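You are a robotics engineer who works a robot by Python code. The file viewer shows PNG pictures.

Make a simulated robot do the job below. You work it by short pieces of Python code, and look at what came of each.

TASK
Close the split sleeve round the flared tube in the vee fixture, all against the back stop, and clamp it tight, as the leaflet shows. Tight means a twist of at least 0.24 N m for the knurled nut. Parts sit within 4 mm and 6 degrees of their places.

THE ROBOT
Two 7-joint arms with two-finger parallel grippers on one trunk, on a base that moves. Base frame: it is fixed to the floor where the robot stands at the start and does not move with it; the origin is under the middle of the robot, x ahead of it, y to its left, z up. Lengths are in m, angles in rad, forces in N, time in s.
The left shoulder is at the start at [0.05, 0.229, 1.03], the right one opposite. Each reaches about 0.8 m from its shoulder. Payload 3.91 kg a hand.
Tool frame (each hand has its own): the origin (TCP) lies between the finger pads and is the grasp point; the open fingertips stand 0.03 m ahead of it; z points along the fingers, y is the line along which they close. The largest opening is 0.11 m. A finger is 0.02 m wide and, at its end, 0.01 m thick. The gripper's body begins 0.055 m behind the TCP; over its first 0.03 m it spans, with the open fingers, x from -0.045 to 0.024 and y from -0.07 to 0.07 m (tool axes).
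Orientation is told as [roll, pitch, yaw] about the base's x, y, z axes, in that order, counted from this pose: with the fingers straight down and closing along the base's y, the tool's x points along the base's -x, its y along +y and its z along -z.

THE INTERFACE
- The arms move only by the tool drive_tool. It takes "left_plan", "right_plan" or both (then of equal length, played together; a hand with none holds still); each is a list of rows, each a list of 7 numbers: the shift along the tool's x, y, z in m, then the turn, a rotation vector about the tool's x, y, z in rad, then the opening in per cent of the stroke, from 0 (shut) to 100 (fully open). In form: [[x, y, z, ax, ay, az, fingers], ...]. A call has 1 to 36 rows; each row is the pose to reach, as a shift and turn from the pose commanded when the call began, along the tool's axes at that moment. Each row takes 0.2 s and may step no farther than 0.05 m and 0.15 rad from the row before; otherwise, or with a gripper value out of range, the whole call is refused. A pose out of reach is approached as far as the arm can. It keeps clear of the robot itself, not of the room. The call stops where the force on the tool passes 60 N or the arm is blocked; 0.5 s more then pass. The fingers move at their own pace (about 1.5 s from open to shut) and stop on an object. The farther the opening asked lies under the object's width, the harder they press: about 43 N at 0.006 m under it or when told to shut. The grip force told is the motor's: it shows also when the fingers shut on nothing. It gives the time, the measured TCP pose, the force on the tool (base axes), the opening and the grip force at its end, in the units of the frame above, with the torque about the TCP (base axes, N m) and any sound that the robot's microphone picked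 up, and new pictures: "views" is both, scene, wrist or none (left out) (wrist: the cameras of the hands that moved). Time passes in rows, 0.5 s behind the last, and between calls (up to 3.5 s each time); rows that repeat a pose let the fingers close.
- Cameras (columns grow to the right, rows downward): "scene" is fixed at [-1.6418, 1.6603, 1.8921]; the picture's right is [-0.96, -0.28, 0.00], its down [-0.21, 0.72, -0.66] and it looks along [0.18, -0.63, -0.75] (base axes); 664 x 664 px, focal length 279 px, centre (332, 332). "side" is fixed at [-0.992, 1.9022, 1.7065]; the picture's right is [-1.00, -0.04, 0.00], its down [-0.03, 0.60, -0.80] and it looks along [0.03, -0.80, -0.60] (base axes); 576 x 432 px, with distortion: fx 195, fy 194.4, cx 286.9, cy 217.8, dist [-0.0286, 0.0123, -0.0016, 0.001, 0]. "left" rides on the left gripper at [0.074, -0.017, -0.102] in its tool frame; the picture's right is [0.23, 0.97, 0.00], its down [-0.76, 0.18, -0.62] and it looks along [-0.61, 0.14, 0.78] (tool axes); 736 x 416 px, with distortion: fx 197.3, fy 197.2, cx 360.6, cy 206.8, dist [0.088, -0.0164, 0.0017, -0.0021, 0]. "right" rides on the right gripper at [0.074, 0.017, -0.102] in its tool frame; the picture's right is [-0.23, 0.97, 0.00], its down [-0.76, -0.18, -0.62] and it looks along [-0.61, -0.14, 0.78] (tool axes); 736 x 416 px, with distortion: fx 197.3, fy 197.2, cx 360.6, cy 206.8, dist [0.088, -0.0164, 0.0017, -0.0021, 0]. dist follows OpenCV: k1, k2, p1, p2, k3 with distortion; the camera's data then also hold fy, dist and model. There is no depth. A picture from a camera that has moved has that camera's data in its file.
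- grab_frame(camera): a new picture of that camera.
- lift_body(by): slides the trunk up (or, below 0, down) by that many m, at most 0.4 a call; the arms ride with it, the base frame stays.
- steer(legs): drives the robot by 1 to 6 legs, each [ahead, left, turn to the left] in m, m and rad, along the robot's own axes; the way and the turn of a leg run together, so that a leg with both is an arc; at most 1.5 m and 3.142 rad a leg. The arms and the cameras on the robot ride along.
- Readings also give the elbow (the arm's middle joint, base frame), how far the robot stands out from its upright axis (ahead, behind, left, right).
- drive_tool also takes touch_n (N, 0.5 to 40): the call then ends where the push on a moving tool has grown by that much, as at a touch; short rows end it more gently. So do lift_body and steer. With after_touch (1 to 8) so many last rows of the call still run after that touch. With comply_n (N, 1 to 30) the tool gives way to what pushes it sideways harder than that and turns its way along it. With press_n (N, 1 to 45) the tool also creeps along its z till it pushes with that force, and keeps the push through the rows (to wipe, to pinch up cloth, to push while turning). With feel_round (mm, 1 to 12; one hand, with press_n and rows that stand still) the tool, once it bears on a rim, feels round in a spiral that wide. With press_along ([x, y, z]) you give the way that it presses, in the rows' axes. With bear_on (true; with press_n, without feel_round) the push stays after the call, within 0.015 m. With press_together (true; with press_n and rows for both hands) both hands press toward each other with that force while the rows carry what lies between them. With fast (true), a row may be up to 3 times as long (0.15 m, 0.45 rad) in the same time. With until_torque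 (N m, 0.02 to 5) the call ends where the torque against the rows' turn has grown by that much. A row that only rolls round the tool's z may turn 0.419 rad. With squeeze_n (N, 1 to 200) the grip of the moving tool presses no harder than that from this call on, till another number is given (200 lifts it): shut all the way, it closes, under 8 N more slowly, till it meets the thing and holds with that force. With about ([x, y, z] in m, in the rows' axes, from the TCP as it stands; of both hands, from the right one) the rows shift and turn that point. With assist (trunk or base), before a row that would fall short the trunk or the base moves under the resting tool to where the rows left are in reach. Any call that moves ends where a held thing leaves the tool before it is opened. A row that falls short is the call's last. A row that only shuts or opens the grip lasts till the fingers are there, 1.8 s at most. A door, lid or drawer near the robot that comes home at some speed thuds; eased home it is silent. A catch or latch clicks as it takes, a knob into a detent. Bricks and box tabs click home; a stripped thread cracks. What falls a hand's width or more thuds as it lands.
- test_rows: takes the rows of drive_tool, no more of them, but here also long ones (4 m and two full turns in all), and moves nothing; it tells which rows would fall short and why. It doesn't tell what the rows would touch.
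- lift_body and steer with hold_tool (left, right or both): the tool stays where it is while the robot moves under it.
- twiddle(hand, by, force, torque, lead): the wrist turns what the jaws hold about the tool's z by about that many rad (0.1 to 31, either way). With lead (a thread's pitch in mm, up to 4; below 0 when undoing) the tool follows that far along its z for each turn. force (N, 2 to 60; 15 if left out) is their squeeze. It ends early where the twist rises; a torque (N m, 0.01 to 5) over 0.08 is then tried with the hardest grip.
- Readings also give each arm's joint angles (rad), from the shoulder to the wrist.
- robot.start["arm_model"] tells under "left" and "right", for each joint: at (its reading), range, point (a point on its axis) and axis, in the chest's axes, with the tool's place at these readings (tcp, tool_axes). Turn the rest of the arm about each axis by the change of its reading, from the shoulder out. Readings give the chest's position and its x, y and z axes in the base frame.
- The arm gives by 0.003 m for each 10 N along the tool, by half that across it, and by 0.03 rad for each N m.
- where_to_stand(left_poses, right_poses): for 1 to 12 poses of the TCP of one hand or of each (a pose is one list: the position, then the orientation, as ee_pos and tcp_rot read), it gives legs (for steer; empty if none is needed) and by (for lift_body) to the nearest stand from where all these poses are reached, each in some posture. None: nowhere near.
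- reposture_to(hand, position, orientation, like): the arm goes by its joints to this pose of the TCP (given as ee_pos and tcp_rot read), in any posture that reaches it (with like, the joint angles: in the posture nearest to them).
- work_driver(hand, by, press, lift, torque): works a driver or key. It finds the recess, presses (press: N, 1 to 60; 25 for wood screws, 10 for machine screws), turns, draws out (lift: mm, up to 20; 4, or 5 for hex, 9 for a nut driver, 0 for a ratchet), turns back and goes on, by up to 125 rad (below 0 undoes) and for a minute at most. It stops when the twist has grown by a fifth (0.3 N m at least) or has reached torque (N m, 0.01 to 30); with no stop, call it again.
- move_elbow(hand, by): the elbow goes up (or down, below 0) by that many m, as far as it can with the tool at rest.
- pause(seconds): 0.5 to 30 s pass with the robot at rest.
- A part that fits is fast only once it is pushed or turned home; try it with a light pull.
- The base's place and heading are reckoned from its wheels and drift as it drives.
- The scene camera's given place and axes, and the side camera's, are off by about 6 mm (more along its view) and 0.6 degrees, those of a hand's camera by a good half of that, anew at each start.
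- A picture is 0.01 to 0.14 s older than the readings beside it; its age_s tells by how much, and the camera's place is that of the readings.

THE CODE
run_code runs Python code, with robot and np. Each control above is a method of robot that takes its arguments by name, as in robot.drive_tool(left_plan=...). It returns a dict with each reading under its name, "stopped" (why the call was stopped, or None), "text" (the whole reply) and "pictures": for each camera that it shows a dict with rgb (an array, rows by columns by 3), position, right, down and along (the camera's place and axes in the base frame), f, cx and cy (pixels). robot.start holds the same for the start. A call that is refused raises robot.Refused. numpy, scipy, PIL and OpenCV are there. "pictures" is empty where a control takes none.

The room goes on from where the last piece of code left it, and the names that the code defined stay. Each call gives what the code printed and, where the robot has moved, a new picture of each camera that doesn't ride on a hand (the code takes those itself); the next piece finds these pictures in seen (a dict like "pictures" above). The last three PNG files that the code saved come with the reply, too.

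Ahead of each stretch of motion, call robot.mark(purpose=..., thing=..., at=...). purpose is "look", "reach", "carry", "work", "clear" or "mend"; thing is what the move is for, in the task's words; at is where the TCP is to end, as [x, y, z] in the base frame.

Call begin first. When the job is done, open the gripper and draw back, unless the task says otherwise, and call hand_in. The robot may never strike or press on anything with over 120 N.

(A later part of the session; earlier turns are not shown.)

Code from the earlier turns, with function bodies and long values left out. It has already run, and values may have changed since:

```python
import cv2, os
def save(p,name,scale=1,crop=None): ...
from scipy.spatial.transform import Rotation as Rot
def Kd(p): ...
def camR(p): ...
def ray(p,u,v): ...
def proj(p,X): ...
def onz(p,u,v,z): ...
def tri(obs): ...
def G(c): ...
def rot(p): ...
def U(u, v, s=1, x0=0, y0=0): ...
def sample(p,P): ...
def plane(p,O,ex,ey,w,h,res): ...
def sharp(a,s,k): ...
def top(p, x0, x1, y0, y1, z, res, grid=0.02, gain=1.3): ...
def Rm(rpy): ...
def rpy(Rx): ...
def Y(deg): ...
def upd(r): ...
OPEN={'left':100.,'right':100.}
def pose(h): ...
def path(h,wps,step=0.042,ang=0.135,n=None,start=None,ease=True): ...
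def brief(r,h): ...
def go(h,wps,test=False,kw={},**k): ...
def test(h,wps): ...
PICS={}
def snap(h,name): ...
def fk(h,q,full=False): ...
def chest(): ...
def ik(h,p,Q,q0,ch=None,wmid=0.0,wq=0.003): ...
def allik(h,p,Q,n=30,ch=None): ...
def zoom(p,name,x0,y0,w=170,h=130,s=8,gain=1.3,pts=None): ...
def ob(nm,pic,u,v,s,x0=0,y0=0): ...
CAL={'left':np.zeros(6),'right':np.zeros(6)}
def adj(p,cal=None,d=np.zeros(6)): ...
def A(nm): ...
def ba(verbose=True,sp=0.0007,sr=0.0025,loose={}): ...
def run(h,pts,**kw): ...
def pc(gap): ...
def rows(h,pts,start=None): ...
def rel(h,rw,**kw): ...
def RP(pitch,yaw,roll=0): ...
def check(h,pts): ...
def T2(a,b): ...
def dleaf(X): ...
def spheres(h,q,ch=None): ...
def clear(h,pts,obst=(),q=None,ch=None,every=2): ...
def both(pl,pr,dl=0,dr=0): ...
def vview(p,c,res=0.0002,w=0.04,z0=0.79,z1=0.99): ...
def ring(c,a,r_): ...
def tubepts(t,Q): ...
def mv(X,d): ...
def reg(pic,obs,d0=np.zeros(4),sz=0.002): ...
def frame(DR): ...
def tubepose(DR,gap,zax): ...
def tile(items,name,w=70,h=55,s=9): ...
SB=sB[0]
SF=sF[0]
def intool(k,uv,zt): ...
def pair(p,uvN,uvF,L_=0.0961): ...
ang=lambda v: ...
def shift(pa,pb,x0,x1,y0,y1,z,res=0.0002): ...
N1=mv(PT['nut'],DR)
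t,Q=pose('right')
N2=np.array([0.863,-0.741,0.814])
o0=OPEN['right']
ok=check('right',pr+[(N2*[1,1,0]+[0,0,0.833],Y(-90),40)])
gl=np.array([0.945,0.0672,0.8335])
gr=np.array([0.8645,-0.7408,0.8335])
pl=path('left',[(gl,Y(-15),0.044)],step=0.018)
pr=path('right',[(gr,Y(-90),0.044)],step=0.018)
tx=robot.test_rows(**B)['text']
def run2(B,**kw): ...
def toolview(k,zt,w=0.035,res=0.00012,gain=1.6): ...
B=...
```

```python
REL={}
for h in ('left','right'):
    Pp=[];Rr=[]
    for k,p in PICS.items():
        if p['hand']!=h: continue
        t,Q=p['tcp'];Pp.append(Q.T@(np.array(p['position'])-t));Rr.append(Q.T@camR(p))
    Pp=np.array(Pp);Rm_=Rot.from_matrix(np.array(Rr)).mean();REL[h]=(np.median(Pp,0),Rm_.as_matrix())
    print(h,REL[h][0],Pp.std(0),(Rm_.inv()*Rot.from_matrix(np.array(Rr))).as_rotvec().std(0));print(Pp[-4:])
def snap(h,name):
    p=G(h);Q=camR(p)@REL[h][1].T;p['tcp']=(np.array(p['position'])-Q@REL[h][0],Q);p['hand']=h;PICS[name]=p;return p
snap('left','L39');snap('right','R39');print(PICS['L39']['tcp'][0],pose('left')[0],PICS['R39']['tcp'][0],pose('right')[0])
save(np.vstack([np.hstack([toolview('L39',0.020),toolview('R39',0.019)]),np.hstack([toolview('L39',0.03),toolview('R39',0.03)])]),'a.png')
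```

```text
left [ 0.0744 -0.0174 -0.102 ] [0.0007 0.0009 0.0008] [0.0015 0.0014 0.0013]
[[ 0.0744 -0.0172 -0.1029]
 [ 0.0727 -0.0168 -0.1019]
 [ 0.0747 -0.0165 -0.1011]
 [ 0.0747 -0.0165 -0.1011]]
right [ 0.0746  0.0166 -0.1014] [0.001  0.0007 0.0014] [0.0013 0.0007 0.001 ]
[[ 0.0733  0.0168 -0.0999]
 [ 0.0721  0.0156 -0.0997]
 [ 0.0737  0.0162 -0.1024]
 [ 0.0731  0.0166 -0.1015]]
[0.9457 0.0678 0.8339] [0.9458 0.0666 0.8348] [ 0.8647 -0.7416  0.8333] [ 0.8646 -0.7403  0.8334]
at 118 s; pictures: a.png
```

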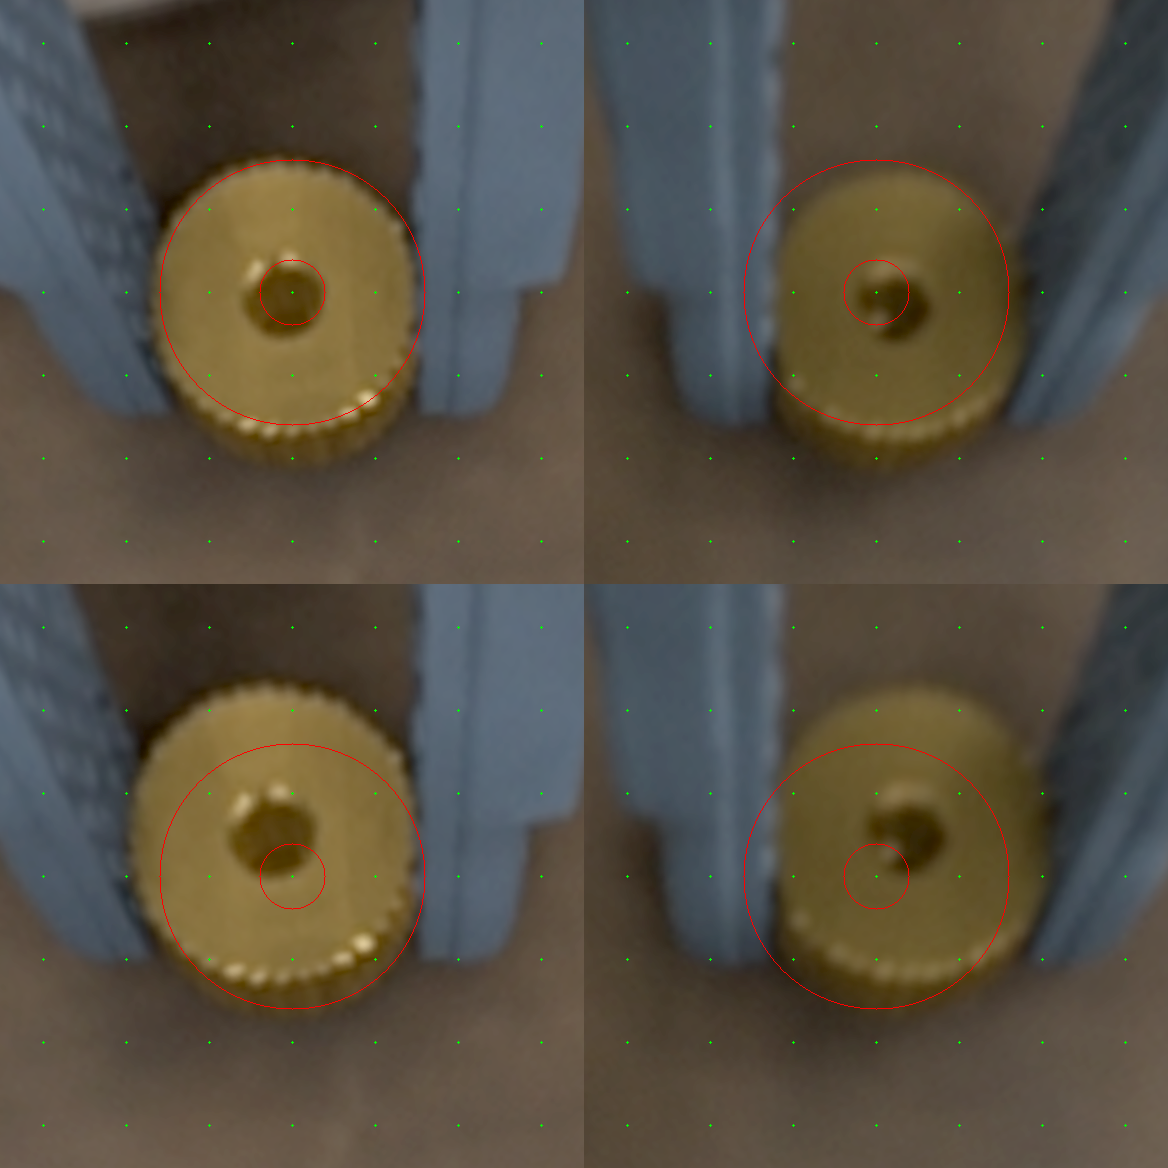

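```python
CAL['right'][1]=0.0;CAL['right'][0]=0.001
print('left front');test('left',[([0.94,0.07,0.96],Y(-15)),([SF[0],SF[1],0.96],Y(-15))]+[([SF[0],SF[1],0.925],Y(a)) for a in (0,60,95,30,-50,-130,-200)])
t,Q=pose('right')
pr=path('right',[(t+[-0.004,0.003,0.06],Q),([0.80,-0.69,1.02],Y(-80)),([0.762,-0.56,1.115],RP(-12,-65)),([0.765,-0.33,1.125],RP(-12,-35)),([0.775,-0.13,1.10],Y(-10))],step=0.046)
clear('right',pr,every=1);check('right',pr)
via=[(pp,QQ) for pp,QQ,o in pr[2::4]]+[([0.80,0.05,1.02],Y(0))]
for nm,S_ in (('back',SB),('front',SF)):
    print('right',nm);test('right',via+[([S_[0],S_[1],0.955],Y(0))]+[([S_[0],S_[1],0.925],Y(a)) for a in (60,-30,-120,-200)])
```

```text
left front
every row is in reach
right end q [-1.09  2.57  1.57  2.05 -1.1   1.6  -1.47] err 0.0085 elbow [ 0.733 -0.437  1.268] {'leaf': (0.042, 'f', 7)}
19 rows: right hand would fall short: row 19 (row 19: joint 2 at its end (1 is at the shoulder); short by 0.011 m and 0.035 rad; another posture of the arm reaches the last pose; with assist the robot looks for a place from which the rows are in reach)
right back
right hand would fall short: row 5, 6, 7, 8, 9, 10, 11 (row 5: joint 2 at its end (1 is at the shoulder); short by 0.011 m and 0.035 rad; the last pose is in reach with the trunk moved by 0.1 m; with assist the robot looks for a place from which the rows are in reach)
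right front
right hand would fall short: row 5, 6, 7, 8, 9, 10, 11 (row 5: joint 2 at its end (1 is at the shoulder); short by 0.011 m and 0.035 rad; another posture of the arm reaches the last pose; with assist the robot looks for a place from which the rows are in reach)
at 118 s; pictures: scene, side
```

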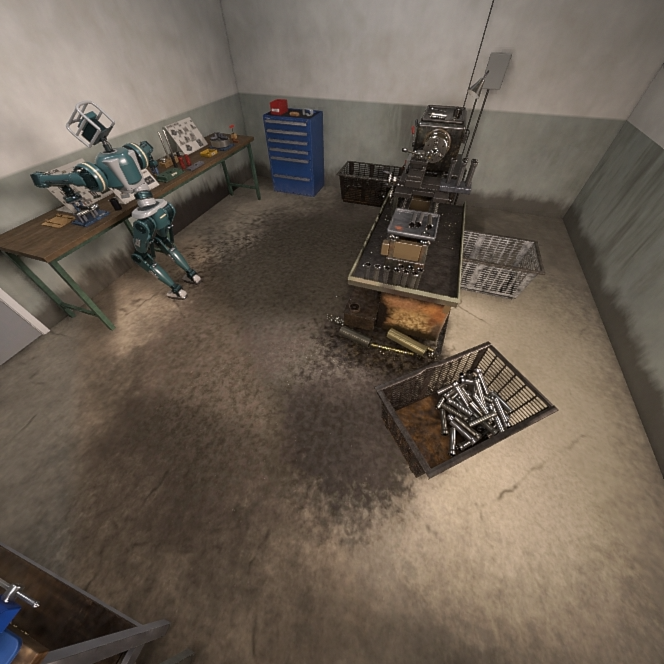

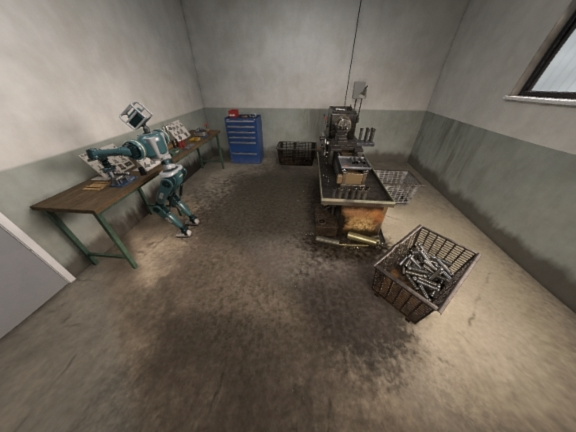

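```python
pr=path('right',[(t+[-0.002,0.002,0.07],Q),([0.845,-0.715,1.06],Y(-82)),([0.835,-0.60,1.15],RP(-6,-62)),([0.825,-0.33,1.15],RP(-6,-30)),([0.80,-0.13,1.135],Y(-8))],step=0.046)
clear('right',pr,every=1);check('right',pr)
via=[(pp,QQ) for pp,QQ,o in pr[2::3]]+[([0.80,0.05,1.03],Y(0))]
for nm,S_ in (('back',SB),('front',SF)):
    print('right',nm);test('right',via+[([S_[0],S_[1],0.955],Y(0))]+[([S_[0],S_[1],0.925],Y(a)) for a in (60,-30,-120,-200)])
```

```text
right end q [ 2.19  0.51 -1.67  1.88 -1.    1.61 -1.64] err 0.0 elbow [ 0.722 -0.42   1.303] {'leaf': (0.053, 'f', 11)}
20 rows: every row is in reach
right back
right hand would fall short: row 8, 9, 10, 11, 12 (row 8: the arm would meet the other arm; short by 0.044 m and 0.0 rad; the last pose is in reach with the trunk moved by 0.1 m; with assist the robot looks for a place from which the rows are in reach)
right front
every row is in reach
at 118 s; pictures: scene, side
```

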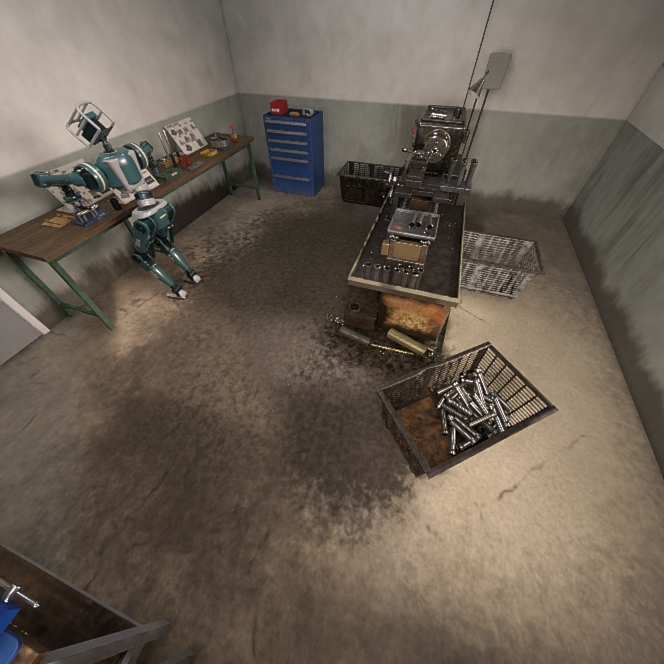

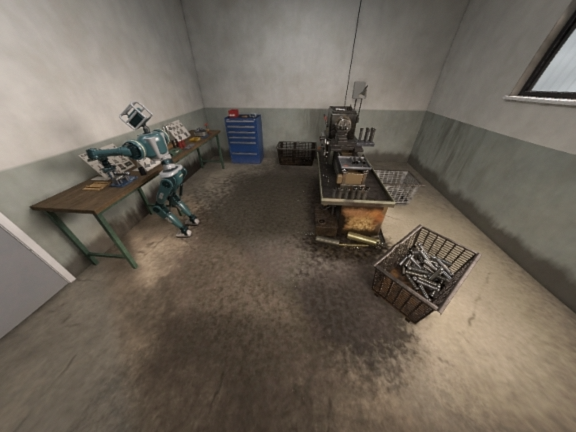

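```python
t,Q=pose('left')
pl=path('left',[(t+[-0.003,0.002,0.06],Y(-5)),([0.90,0.095,0.965],Y(35)),([SB[0],SB[1],0.978],Y(88))],step=0.035)
B=both(pl,pr,dl=3);tx=robot.test_rows(**B)['text'];print(len(pl),len(pr),tx)
if tx.startswith('every'):
    robot.mark(purpose='carry',thing='knurled nuts',at=[float(SB[0]),float(SB[1]),0.947])
    run2(B)
    p=snap('left','L40');save(rot(p),'l.png',2)
    p=snap('right','R40');save(np.clip(255*(rot(p)/255.)**(1/1.3),0,255),'r.png',2)
    zoom(A('L40'),'a.png',320,210,110,110,10,gain=1.5,pts=np.array([SB,SB-[0,0,0.018]]))
```

```text
15 20 every row is in reach
t 122.4 stopped: None
  left ee_pos [0.8279, 0.1366, 0.9766]
  left tcp_rot [0.001, -0.002, 1.536]
  left contact_force [0.4, 0.2, -1.0]
  left torque [0.03, -0.03, 0.03]
  left finger_gap 0.0308
  left grip_force 43.1
  left joint angles [2.066, 0.831, -2.079, 2.079, 1.801, -1.309, 2.66]
  left elbow [0.6866, 0.3889, 1.2393]
  chest [0.4395, -0.0582, 1.1433]
   ["left joints allow a turn about the tool's z of: [5.585, -0.349]", "right joints allow a turn about the tool's z of: [5.236, -1.571]", 'stops so far: 1']
t 122.4 stopped: None
  right ee_pos [0.7982, -0.1311, 1.1357]
  right tcp_rot [0.001, 0.003, -0.136]
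  right contact_force [-0.6, -0.7, -1.3]
  right torque [0.03, -0.01, 0.02]
  right finger_gap 0.0302
  right grip_force 42.8
  right joint angles [2.22, 0.51, -1.705, 1.89, -0.974, 1.583, -1.653]
  right elbow [0.7171, -0.4183, 1.3108]
  chest [0.4395, -0.0582, 1.1433]
   ["left joints allow a turn about the tool's z of: [5.585, -0.349]", "right joints allow a turn about the tool's z of: [5.236, -1.571]", 'stops so far: 1']
at 122 s; pictures: scene, side, l.png, r.png, a.png
```

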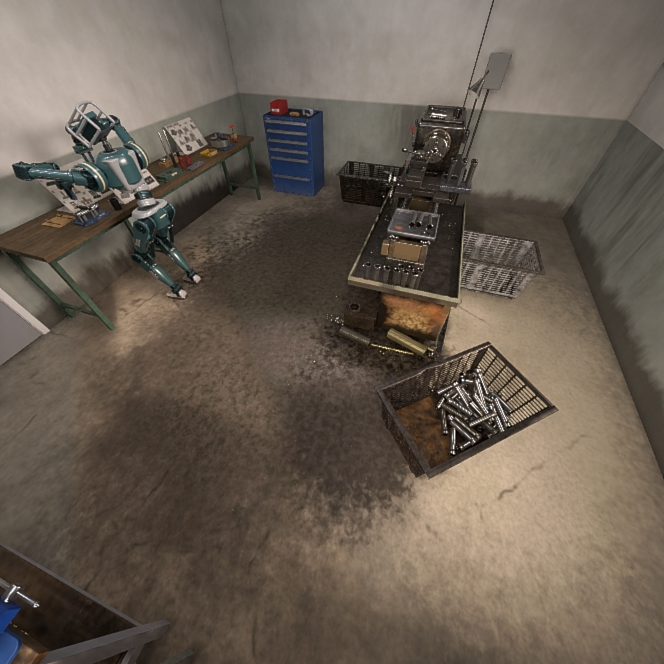

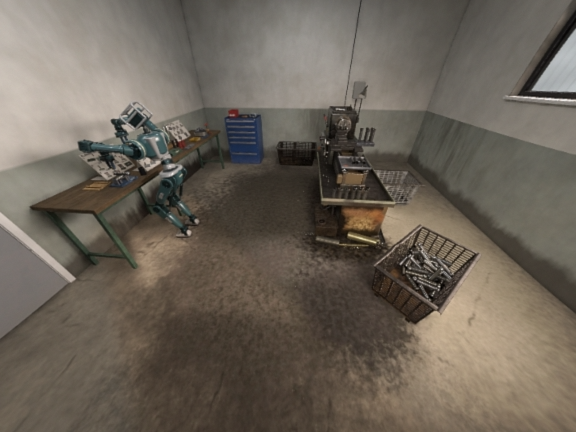

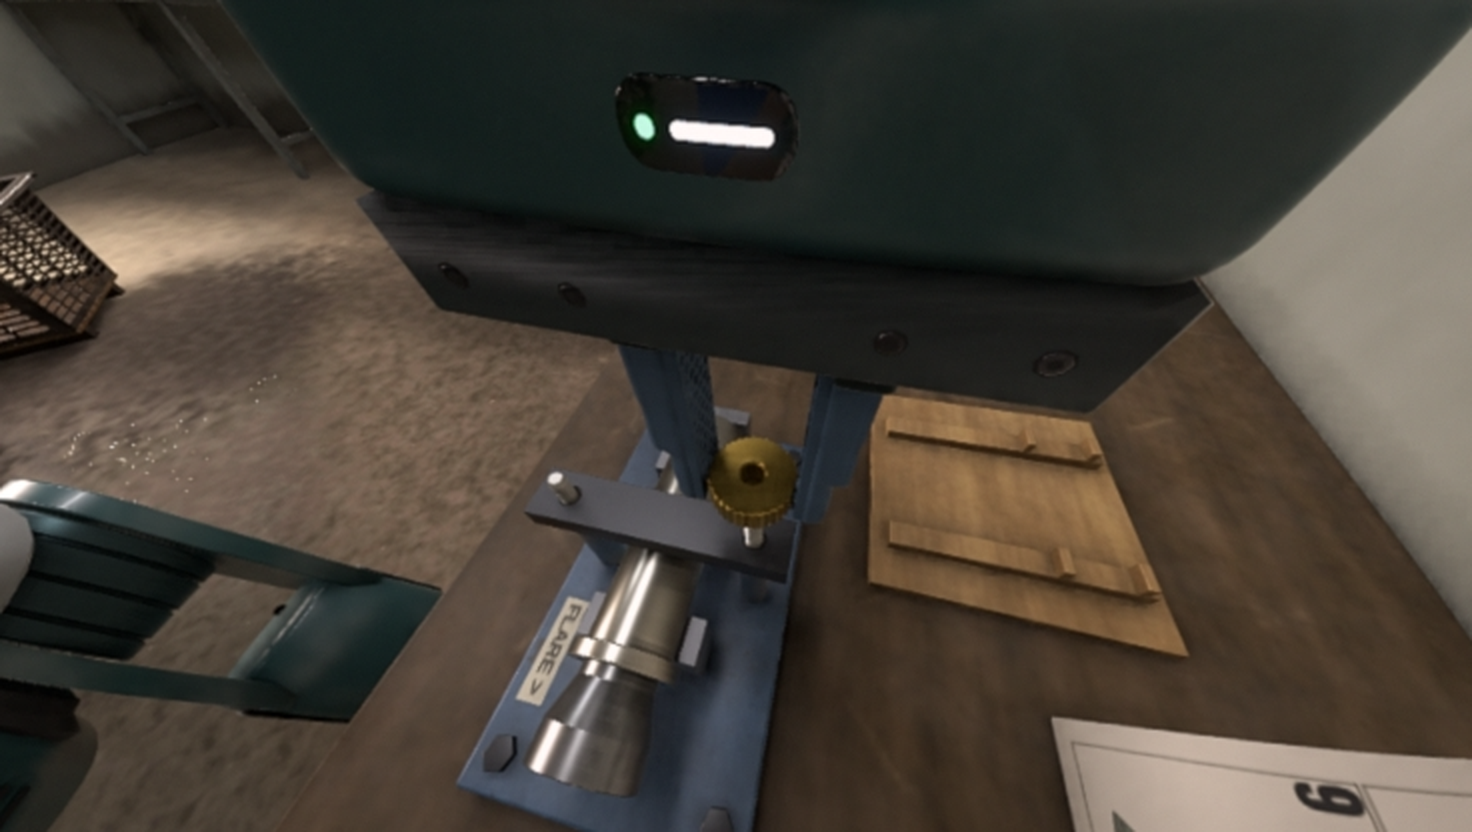

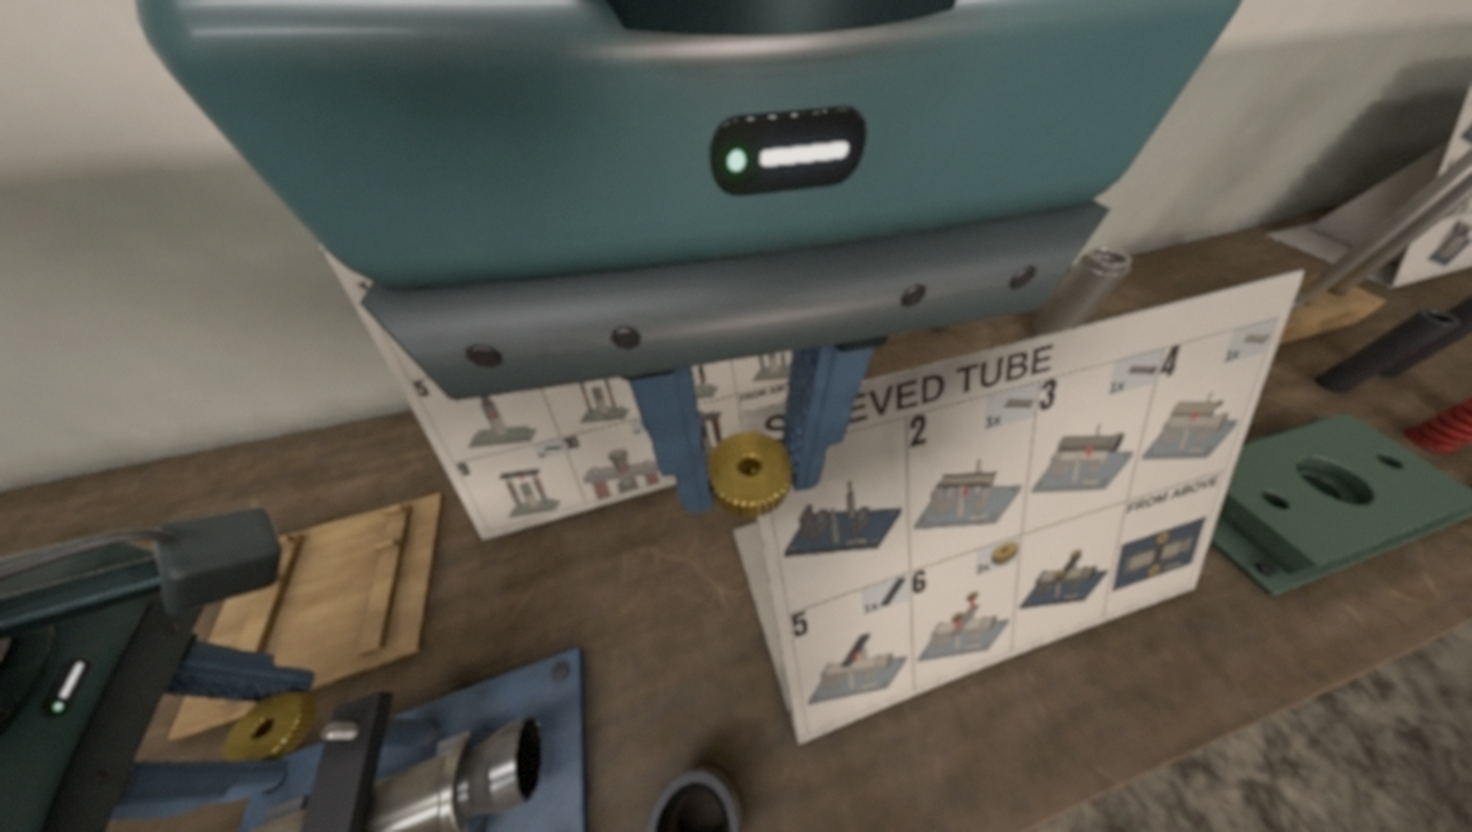

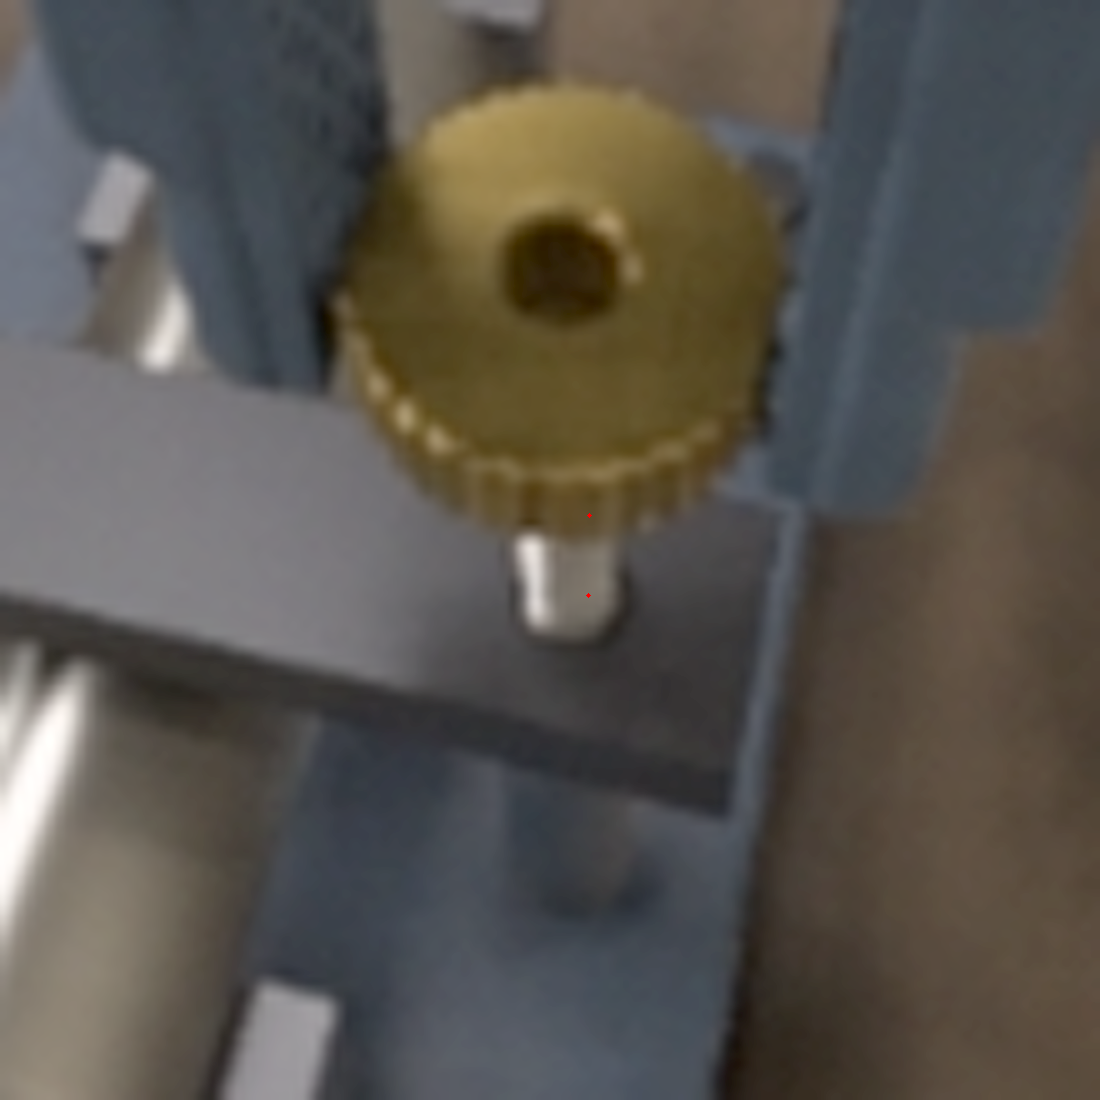

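```python
p=A('L40');t,Q=PICS['L40']['tcp'];z=(10,320,210)
NL=intool('L40',U(562,265,*z),0.020);print('nut tool',NL,'world',t+Q@NL,'tcp',t)
print('stud base',onz(p,*U(568,592,*z),0.896),'front top',onz(p,*U(555,479,2),0.9143),SF)
a=top(p,0.71,0.86,0.11,0.17,0.896,0.00015,0.005);b=top(p,0.71,0.86,0.11,0.17,0.9143,0.00015,0.005)
save(np.hstack([a,b]),'a.png')
pr_=A('R40');zoom(pr_,'b.png',100,325,110,80,11,gain=1.6)
print('leaf TR',onz(pr_,*U(1303,270,2),1.062),'BL',onz(pr_,*U(800,743,2),0.803))
```

```text
nut tool [0.0006 0.0013 0.02  ] world [0.8268 0.1359 0.9553] tcp [0.8281 0.1364 0.9753]
stud base [0.8273 0.1356 0.896 ] front top [0.7324 0.1392 0.9143] [0.7331 0.1398 0.9141]
leaf TR [ 0.8434 -0.5735  1.062 ] BL [ 0.7101 -0.1434  0.803 ]
at 122 s; pictures: a.png, b.png
```

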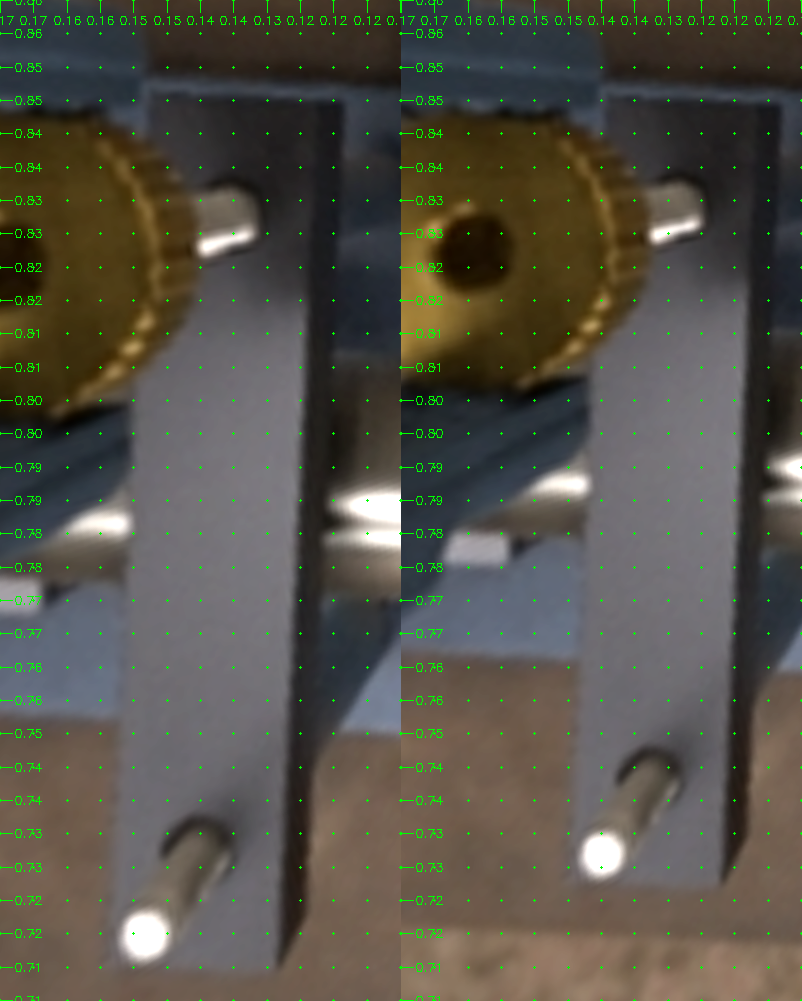

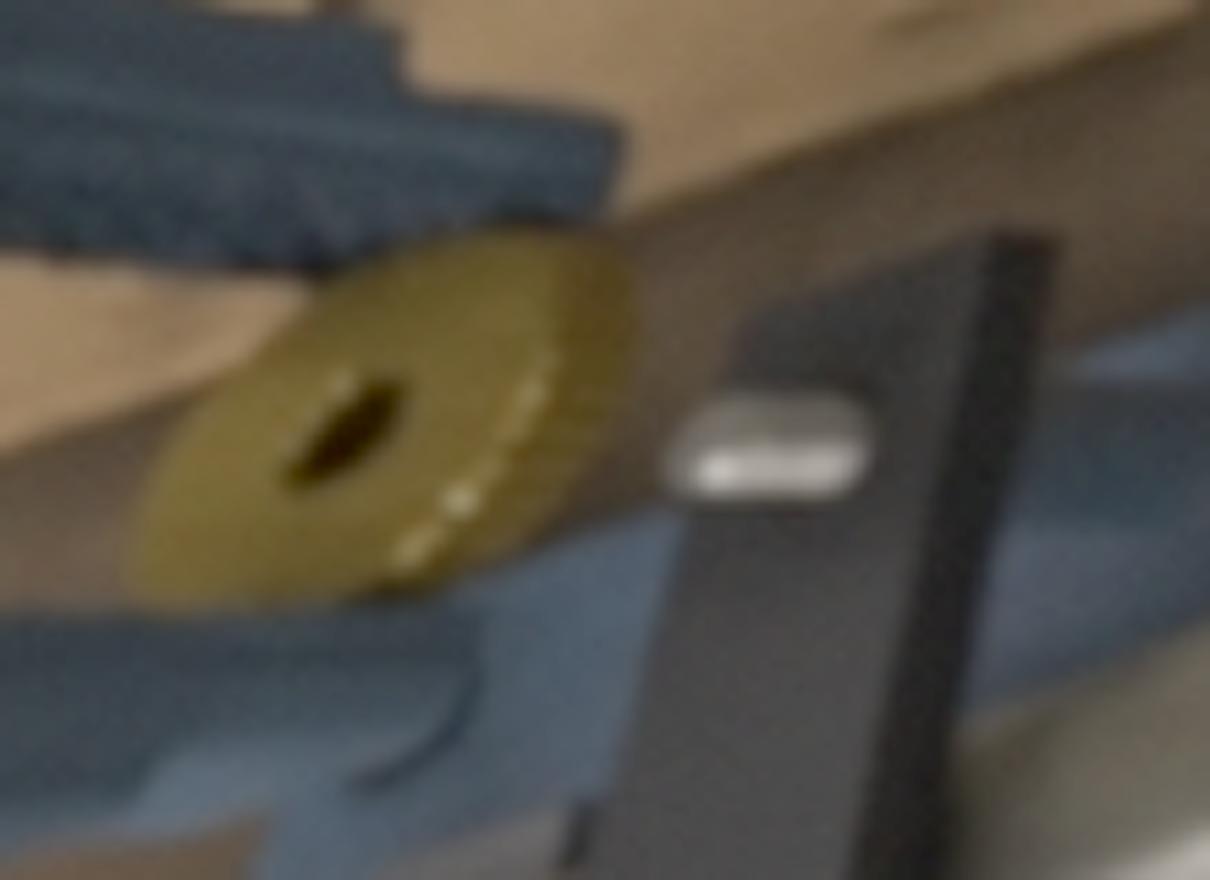

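```python
t,Q=pose('left');c=Q.T@np.array([0.0012,-0.0006,0]);o=OPEN['left']
robot.mark(purpose='carry',thing='knurled nut on the back stud',at=[0.829,0.136,0.946])
dz=[0.005,0.010,0.015,0.019,0.022,0.024,0.026,0.0275,0.029,0.0305,0.032,0.0335,0.035,0.0365,0.038]
rel('left',[[c[0],c[1],z_,0,0,0,o] for z_ in dz],touch_n=3)
snap('left','L41');snap('right','R41')
zoom(A('L41'),'a.png',320,200,110,110,10,gain=1.5);zoom(A('R41'),'b.png',100,325,110,80,11,gain=1.6)
p=A('L41');t,Q=PICS['L41']['tcp'];print('nut',t+Q@NL)
save(top(p,0.71,0.86,0.11,0.17,0.9143,0.00015,0.005),'c.png')
```

```text
t 125.1 stopped: stopped in row 11 (left hand): the force on the tool changed by as much as was asked; the commanded pose now lies on the row's line, as far along as the tool got
  left ee_pos [0.8298, 0.1357, 0.9502]
  left tcp_rot [0.001, -0.004, 1.536]
  left contact_force [-0.7, -0.4, 0.5]
  left torque [0.0, 0.01, -0.01]
  left finger_gap 0.0308
  left grip_force 43.0
  left joint angles [2.023, 0.813, -2.124, 2.075, 1.745, -1.246, 2.674]
  left elbow [0.6919, 0.3865, 1.2333]
  chest [0.4394, -0.0583, 1.143]
   ["left joints allow a turn about the tool's z of: [5.585, -0.349]", 'stops so far: 1', "stopped in row 11 (left hand): the force on the tool changed by as much as was asked; the commanded pose now lies on the row's line, as far along as the tool got"]
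nut [0.8288 0.1351 0.9292]
at 125 s; pictures: scene, side, a.png, b.png, c.png
```

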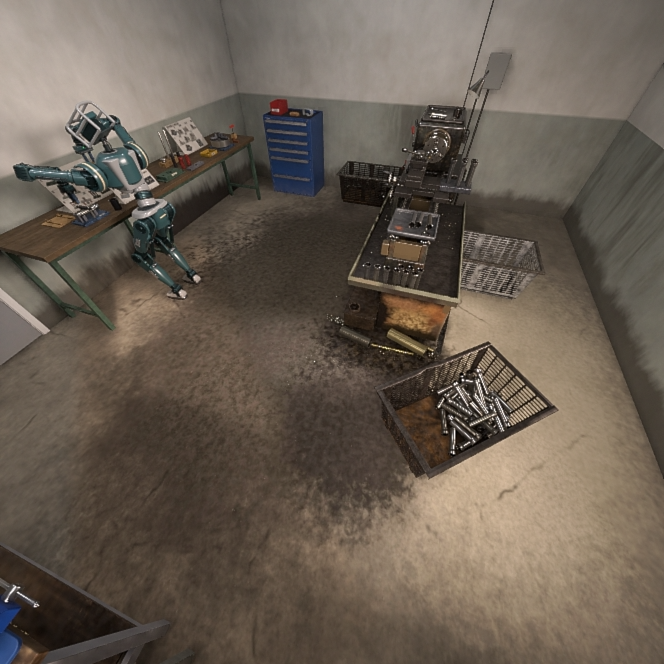

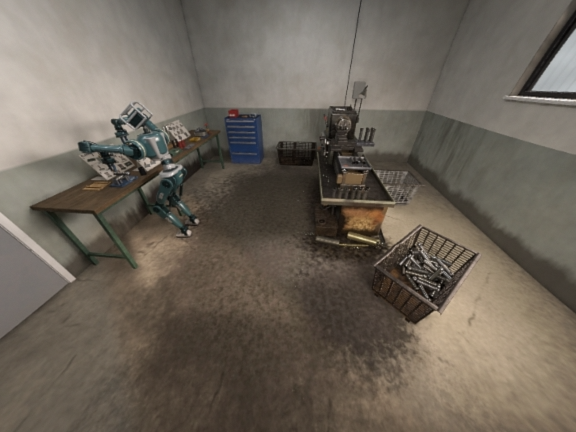

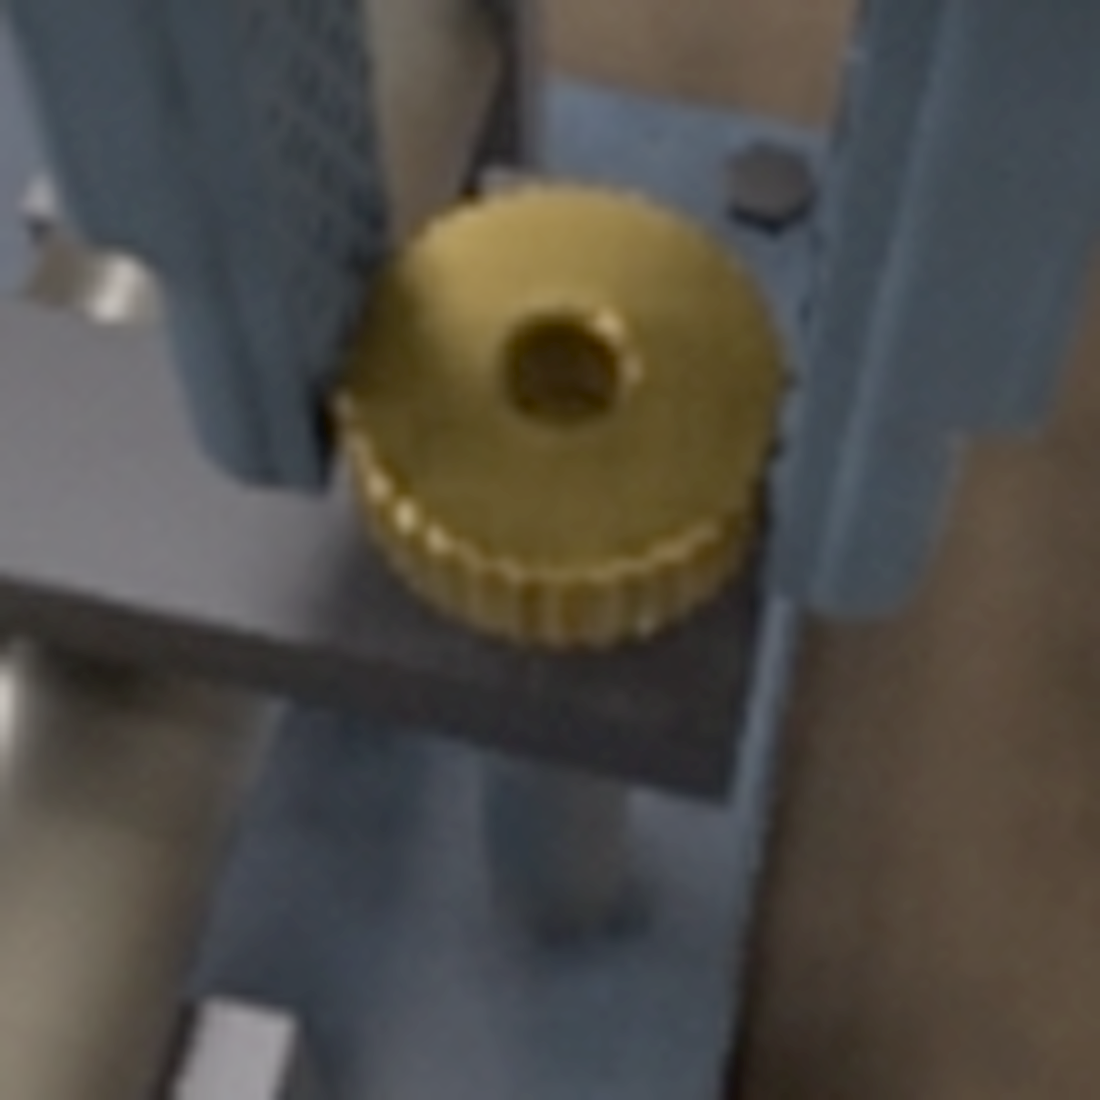

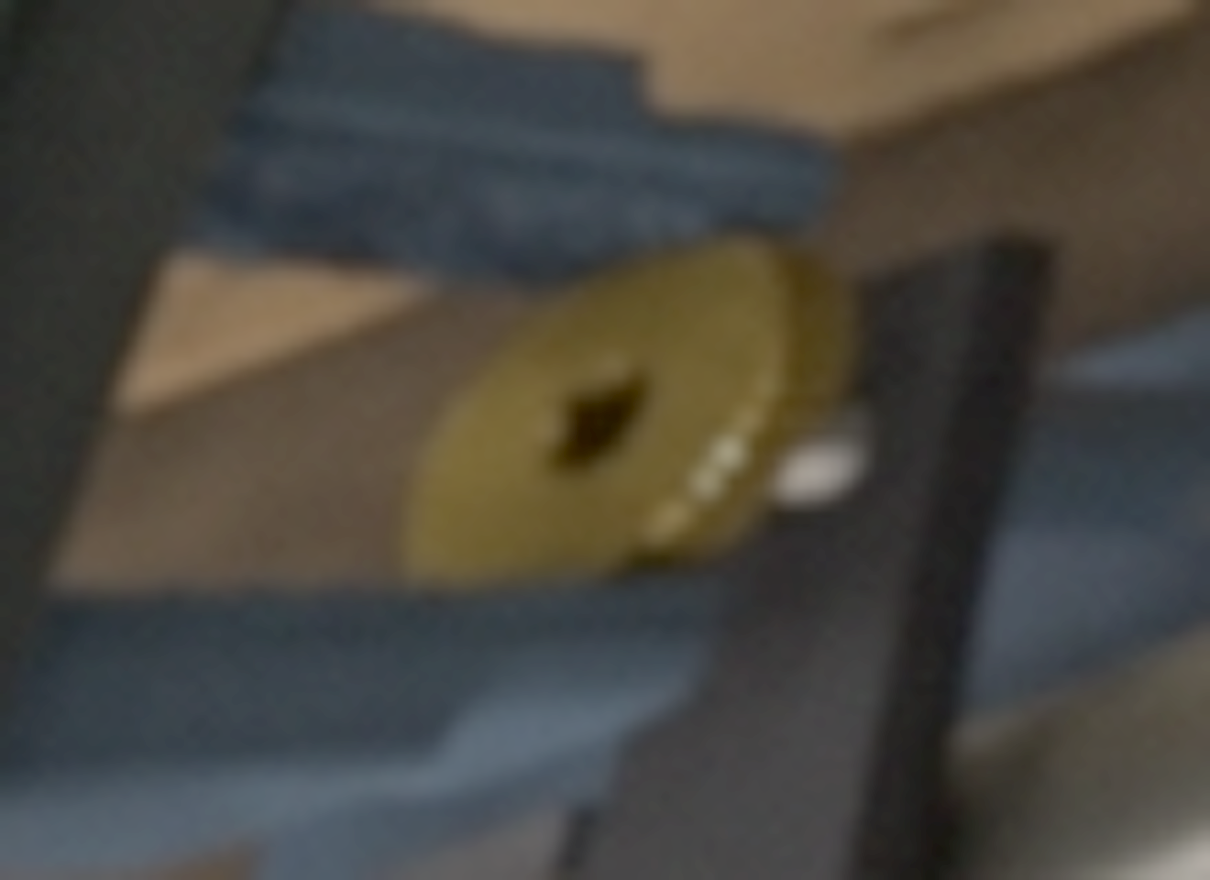

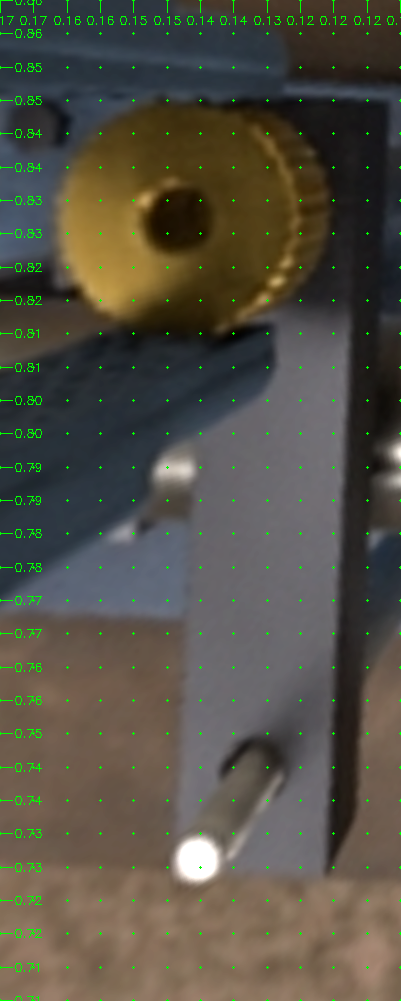

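```python
z=(11,100,325)
p=A('R40');print('R40 stud top',onz(p,*U(700,450,*z),0.9143),'base',onz(p,*U(835,447,*z),0.896),'nut',onz(p,*U(345,435,*z),0.9555))
p=A('R41');print('R41 base',onz(p,*U(833,455,*z),0.896),'nut',onz(p,*U(598,415,*z),0.929))
save(np.hstack([top(A('R40'),0.80,0.86,0.11,0.17,0.9143,0.00012,0.005,1.8),top(A('R41'),0.80,0.86,0.11,0.17,0.929,0.00012,0.005,1.8)]),'a.png')
for nm,b in dict(strapF=(0.715,0.735,0.118,0.13,0.896),flare=(0.755,0.80,0.03,0.06,0.87),boltFR=(0.71,0.735,0.03,0.05,0.821),rack=(0.895,0.92,0.15,0.175,0.808),boltBR=(0.82,0.845,0.02,0.045,0.821),vee=(0.80,0.82,0.085,0.11,0.856)).items(): print(nm,shift(A('L40'),A('L41'),*b))
print(PICS['L40']['tcp'][0],PICS['L41']['tcp'][0],rpy(PICS['L40']['tcp'][1]),rpy(PICS['L41']['tcp'][1]))
```

```text
R40 stud top [0.8275 0.1347 0.9143] base [0.8277 0.1339 0.896 ] nut [0.8286 0.1358 0.9555]
R41 base [0.83   0.1335 0.896 ] nut [0.8334 0.1341 0.929 ]
strapF (array([0.0002, 0.    ]), 0.97)
flare (array([-0.0006, -0.0002]), 0.97)
boltFR (array([-0.0012, -0.0002]), 0.77)
rack (array([0.0006, 0.0002]), 0.99)
boltBR (array([-0.0006,  0.0014]), 0.99)
vee (array([0.0002, 0.    ]), 1.0)
[0.8281 0.1364 0.9753] [0.8301 0.1356 0.9492] [ 0.0011 -0.0023  1.5354] [ 0.0019 -0.0017  1.5356]
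at 125 s; pictures: a.png
```

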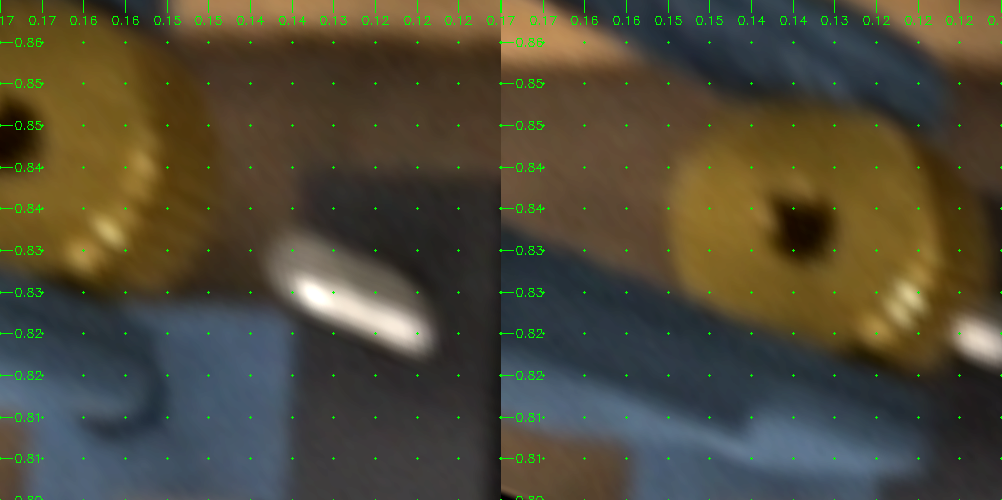

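```python
t,Q=pose('left');c=Q.T@np.array([-0.0017,0.0007,0])
robot.mark(purpose='work',thing='knurled nut on the back stud',at=[0.828,0.136,0.946])
rw=[[c[0]*0.5,c[1]*0.5,-0.0004,0,0,0,o],[c[0],c[1],-0.0004,0,0,0,o]]+[[c[0],c[1],z_,0,0,0,o] for z_ in (0.0004,0.0012,0.002,0.003,0.004,0.005,0.006,0.007)]
rel('left',rw,touch_n=5)
snap('left','L42');snap('right','R42')
p=A('L42');t,Q=PICS['L42']['tcp'];print('nut',t+Q@NL)
print([shift(A('L40'),A('L42'),*b) for b in [(0.755,0.80,0.03,0.06,0.87),(0.895,0.92,0.15,0.175,0.808),(0.80,0.82,0.085,0.11,0.856)]])
zoom(A('L42'),'a.png',320,200,110,110,10,gain=1.5);zoom(A('R42'),'b.png',100,325,110,80,11,gain=1.6)
```

```text
t 127.2 stopped: stopped in row 8 (left hand): the force on the tool changed by as much as was asked; the commanded pose now lies on the row's line, as far along as the tool got
  left ee_pos [0.828, 0.1354, 0.947]
  left tcp_rot [0.003, -0.004, 1.536]
  left contact_force [-0.3, 1.2, -1.4]
  left torque [0.03, 0.0, 0.01]
  left finger_gap 0.0308
  left grip_force 42.9
  left joint angles [2.019, 0.819, -2.126, 2.08, 1.738, -1.244, 2.677]
  left elbow [0.6917, 0.3876, 1.2279]
  chest [0.4395, -0.0583, 1.143]
   ["left joints allow a turn about the tool's z of: [5.585, -0.349]", 'stops so far: 1', "stopped in row 8 (left hand): the force on the tool changed by as much as was asked; the commanded pose now lies on the row's line, as far along as the tool got"]
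nut [0.8277 0.1363 0.926 ]
[(array([ 0.0004, -0.0002]), 0.94), (array([ 0.0012, -0.0002]), 1.0), (array([ 0.0008, -0.0002]), 0.99)]
at 127 s; pictures: scene, side, a.png, b.png
```

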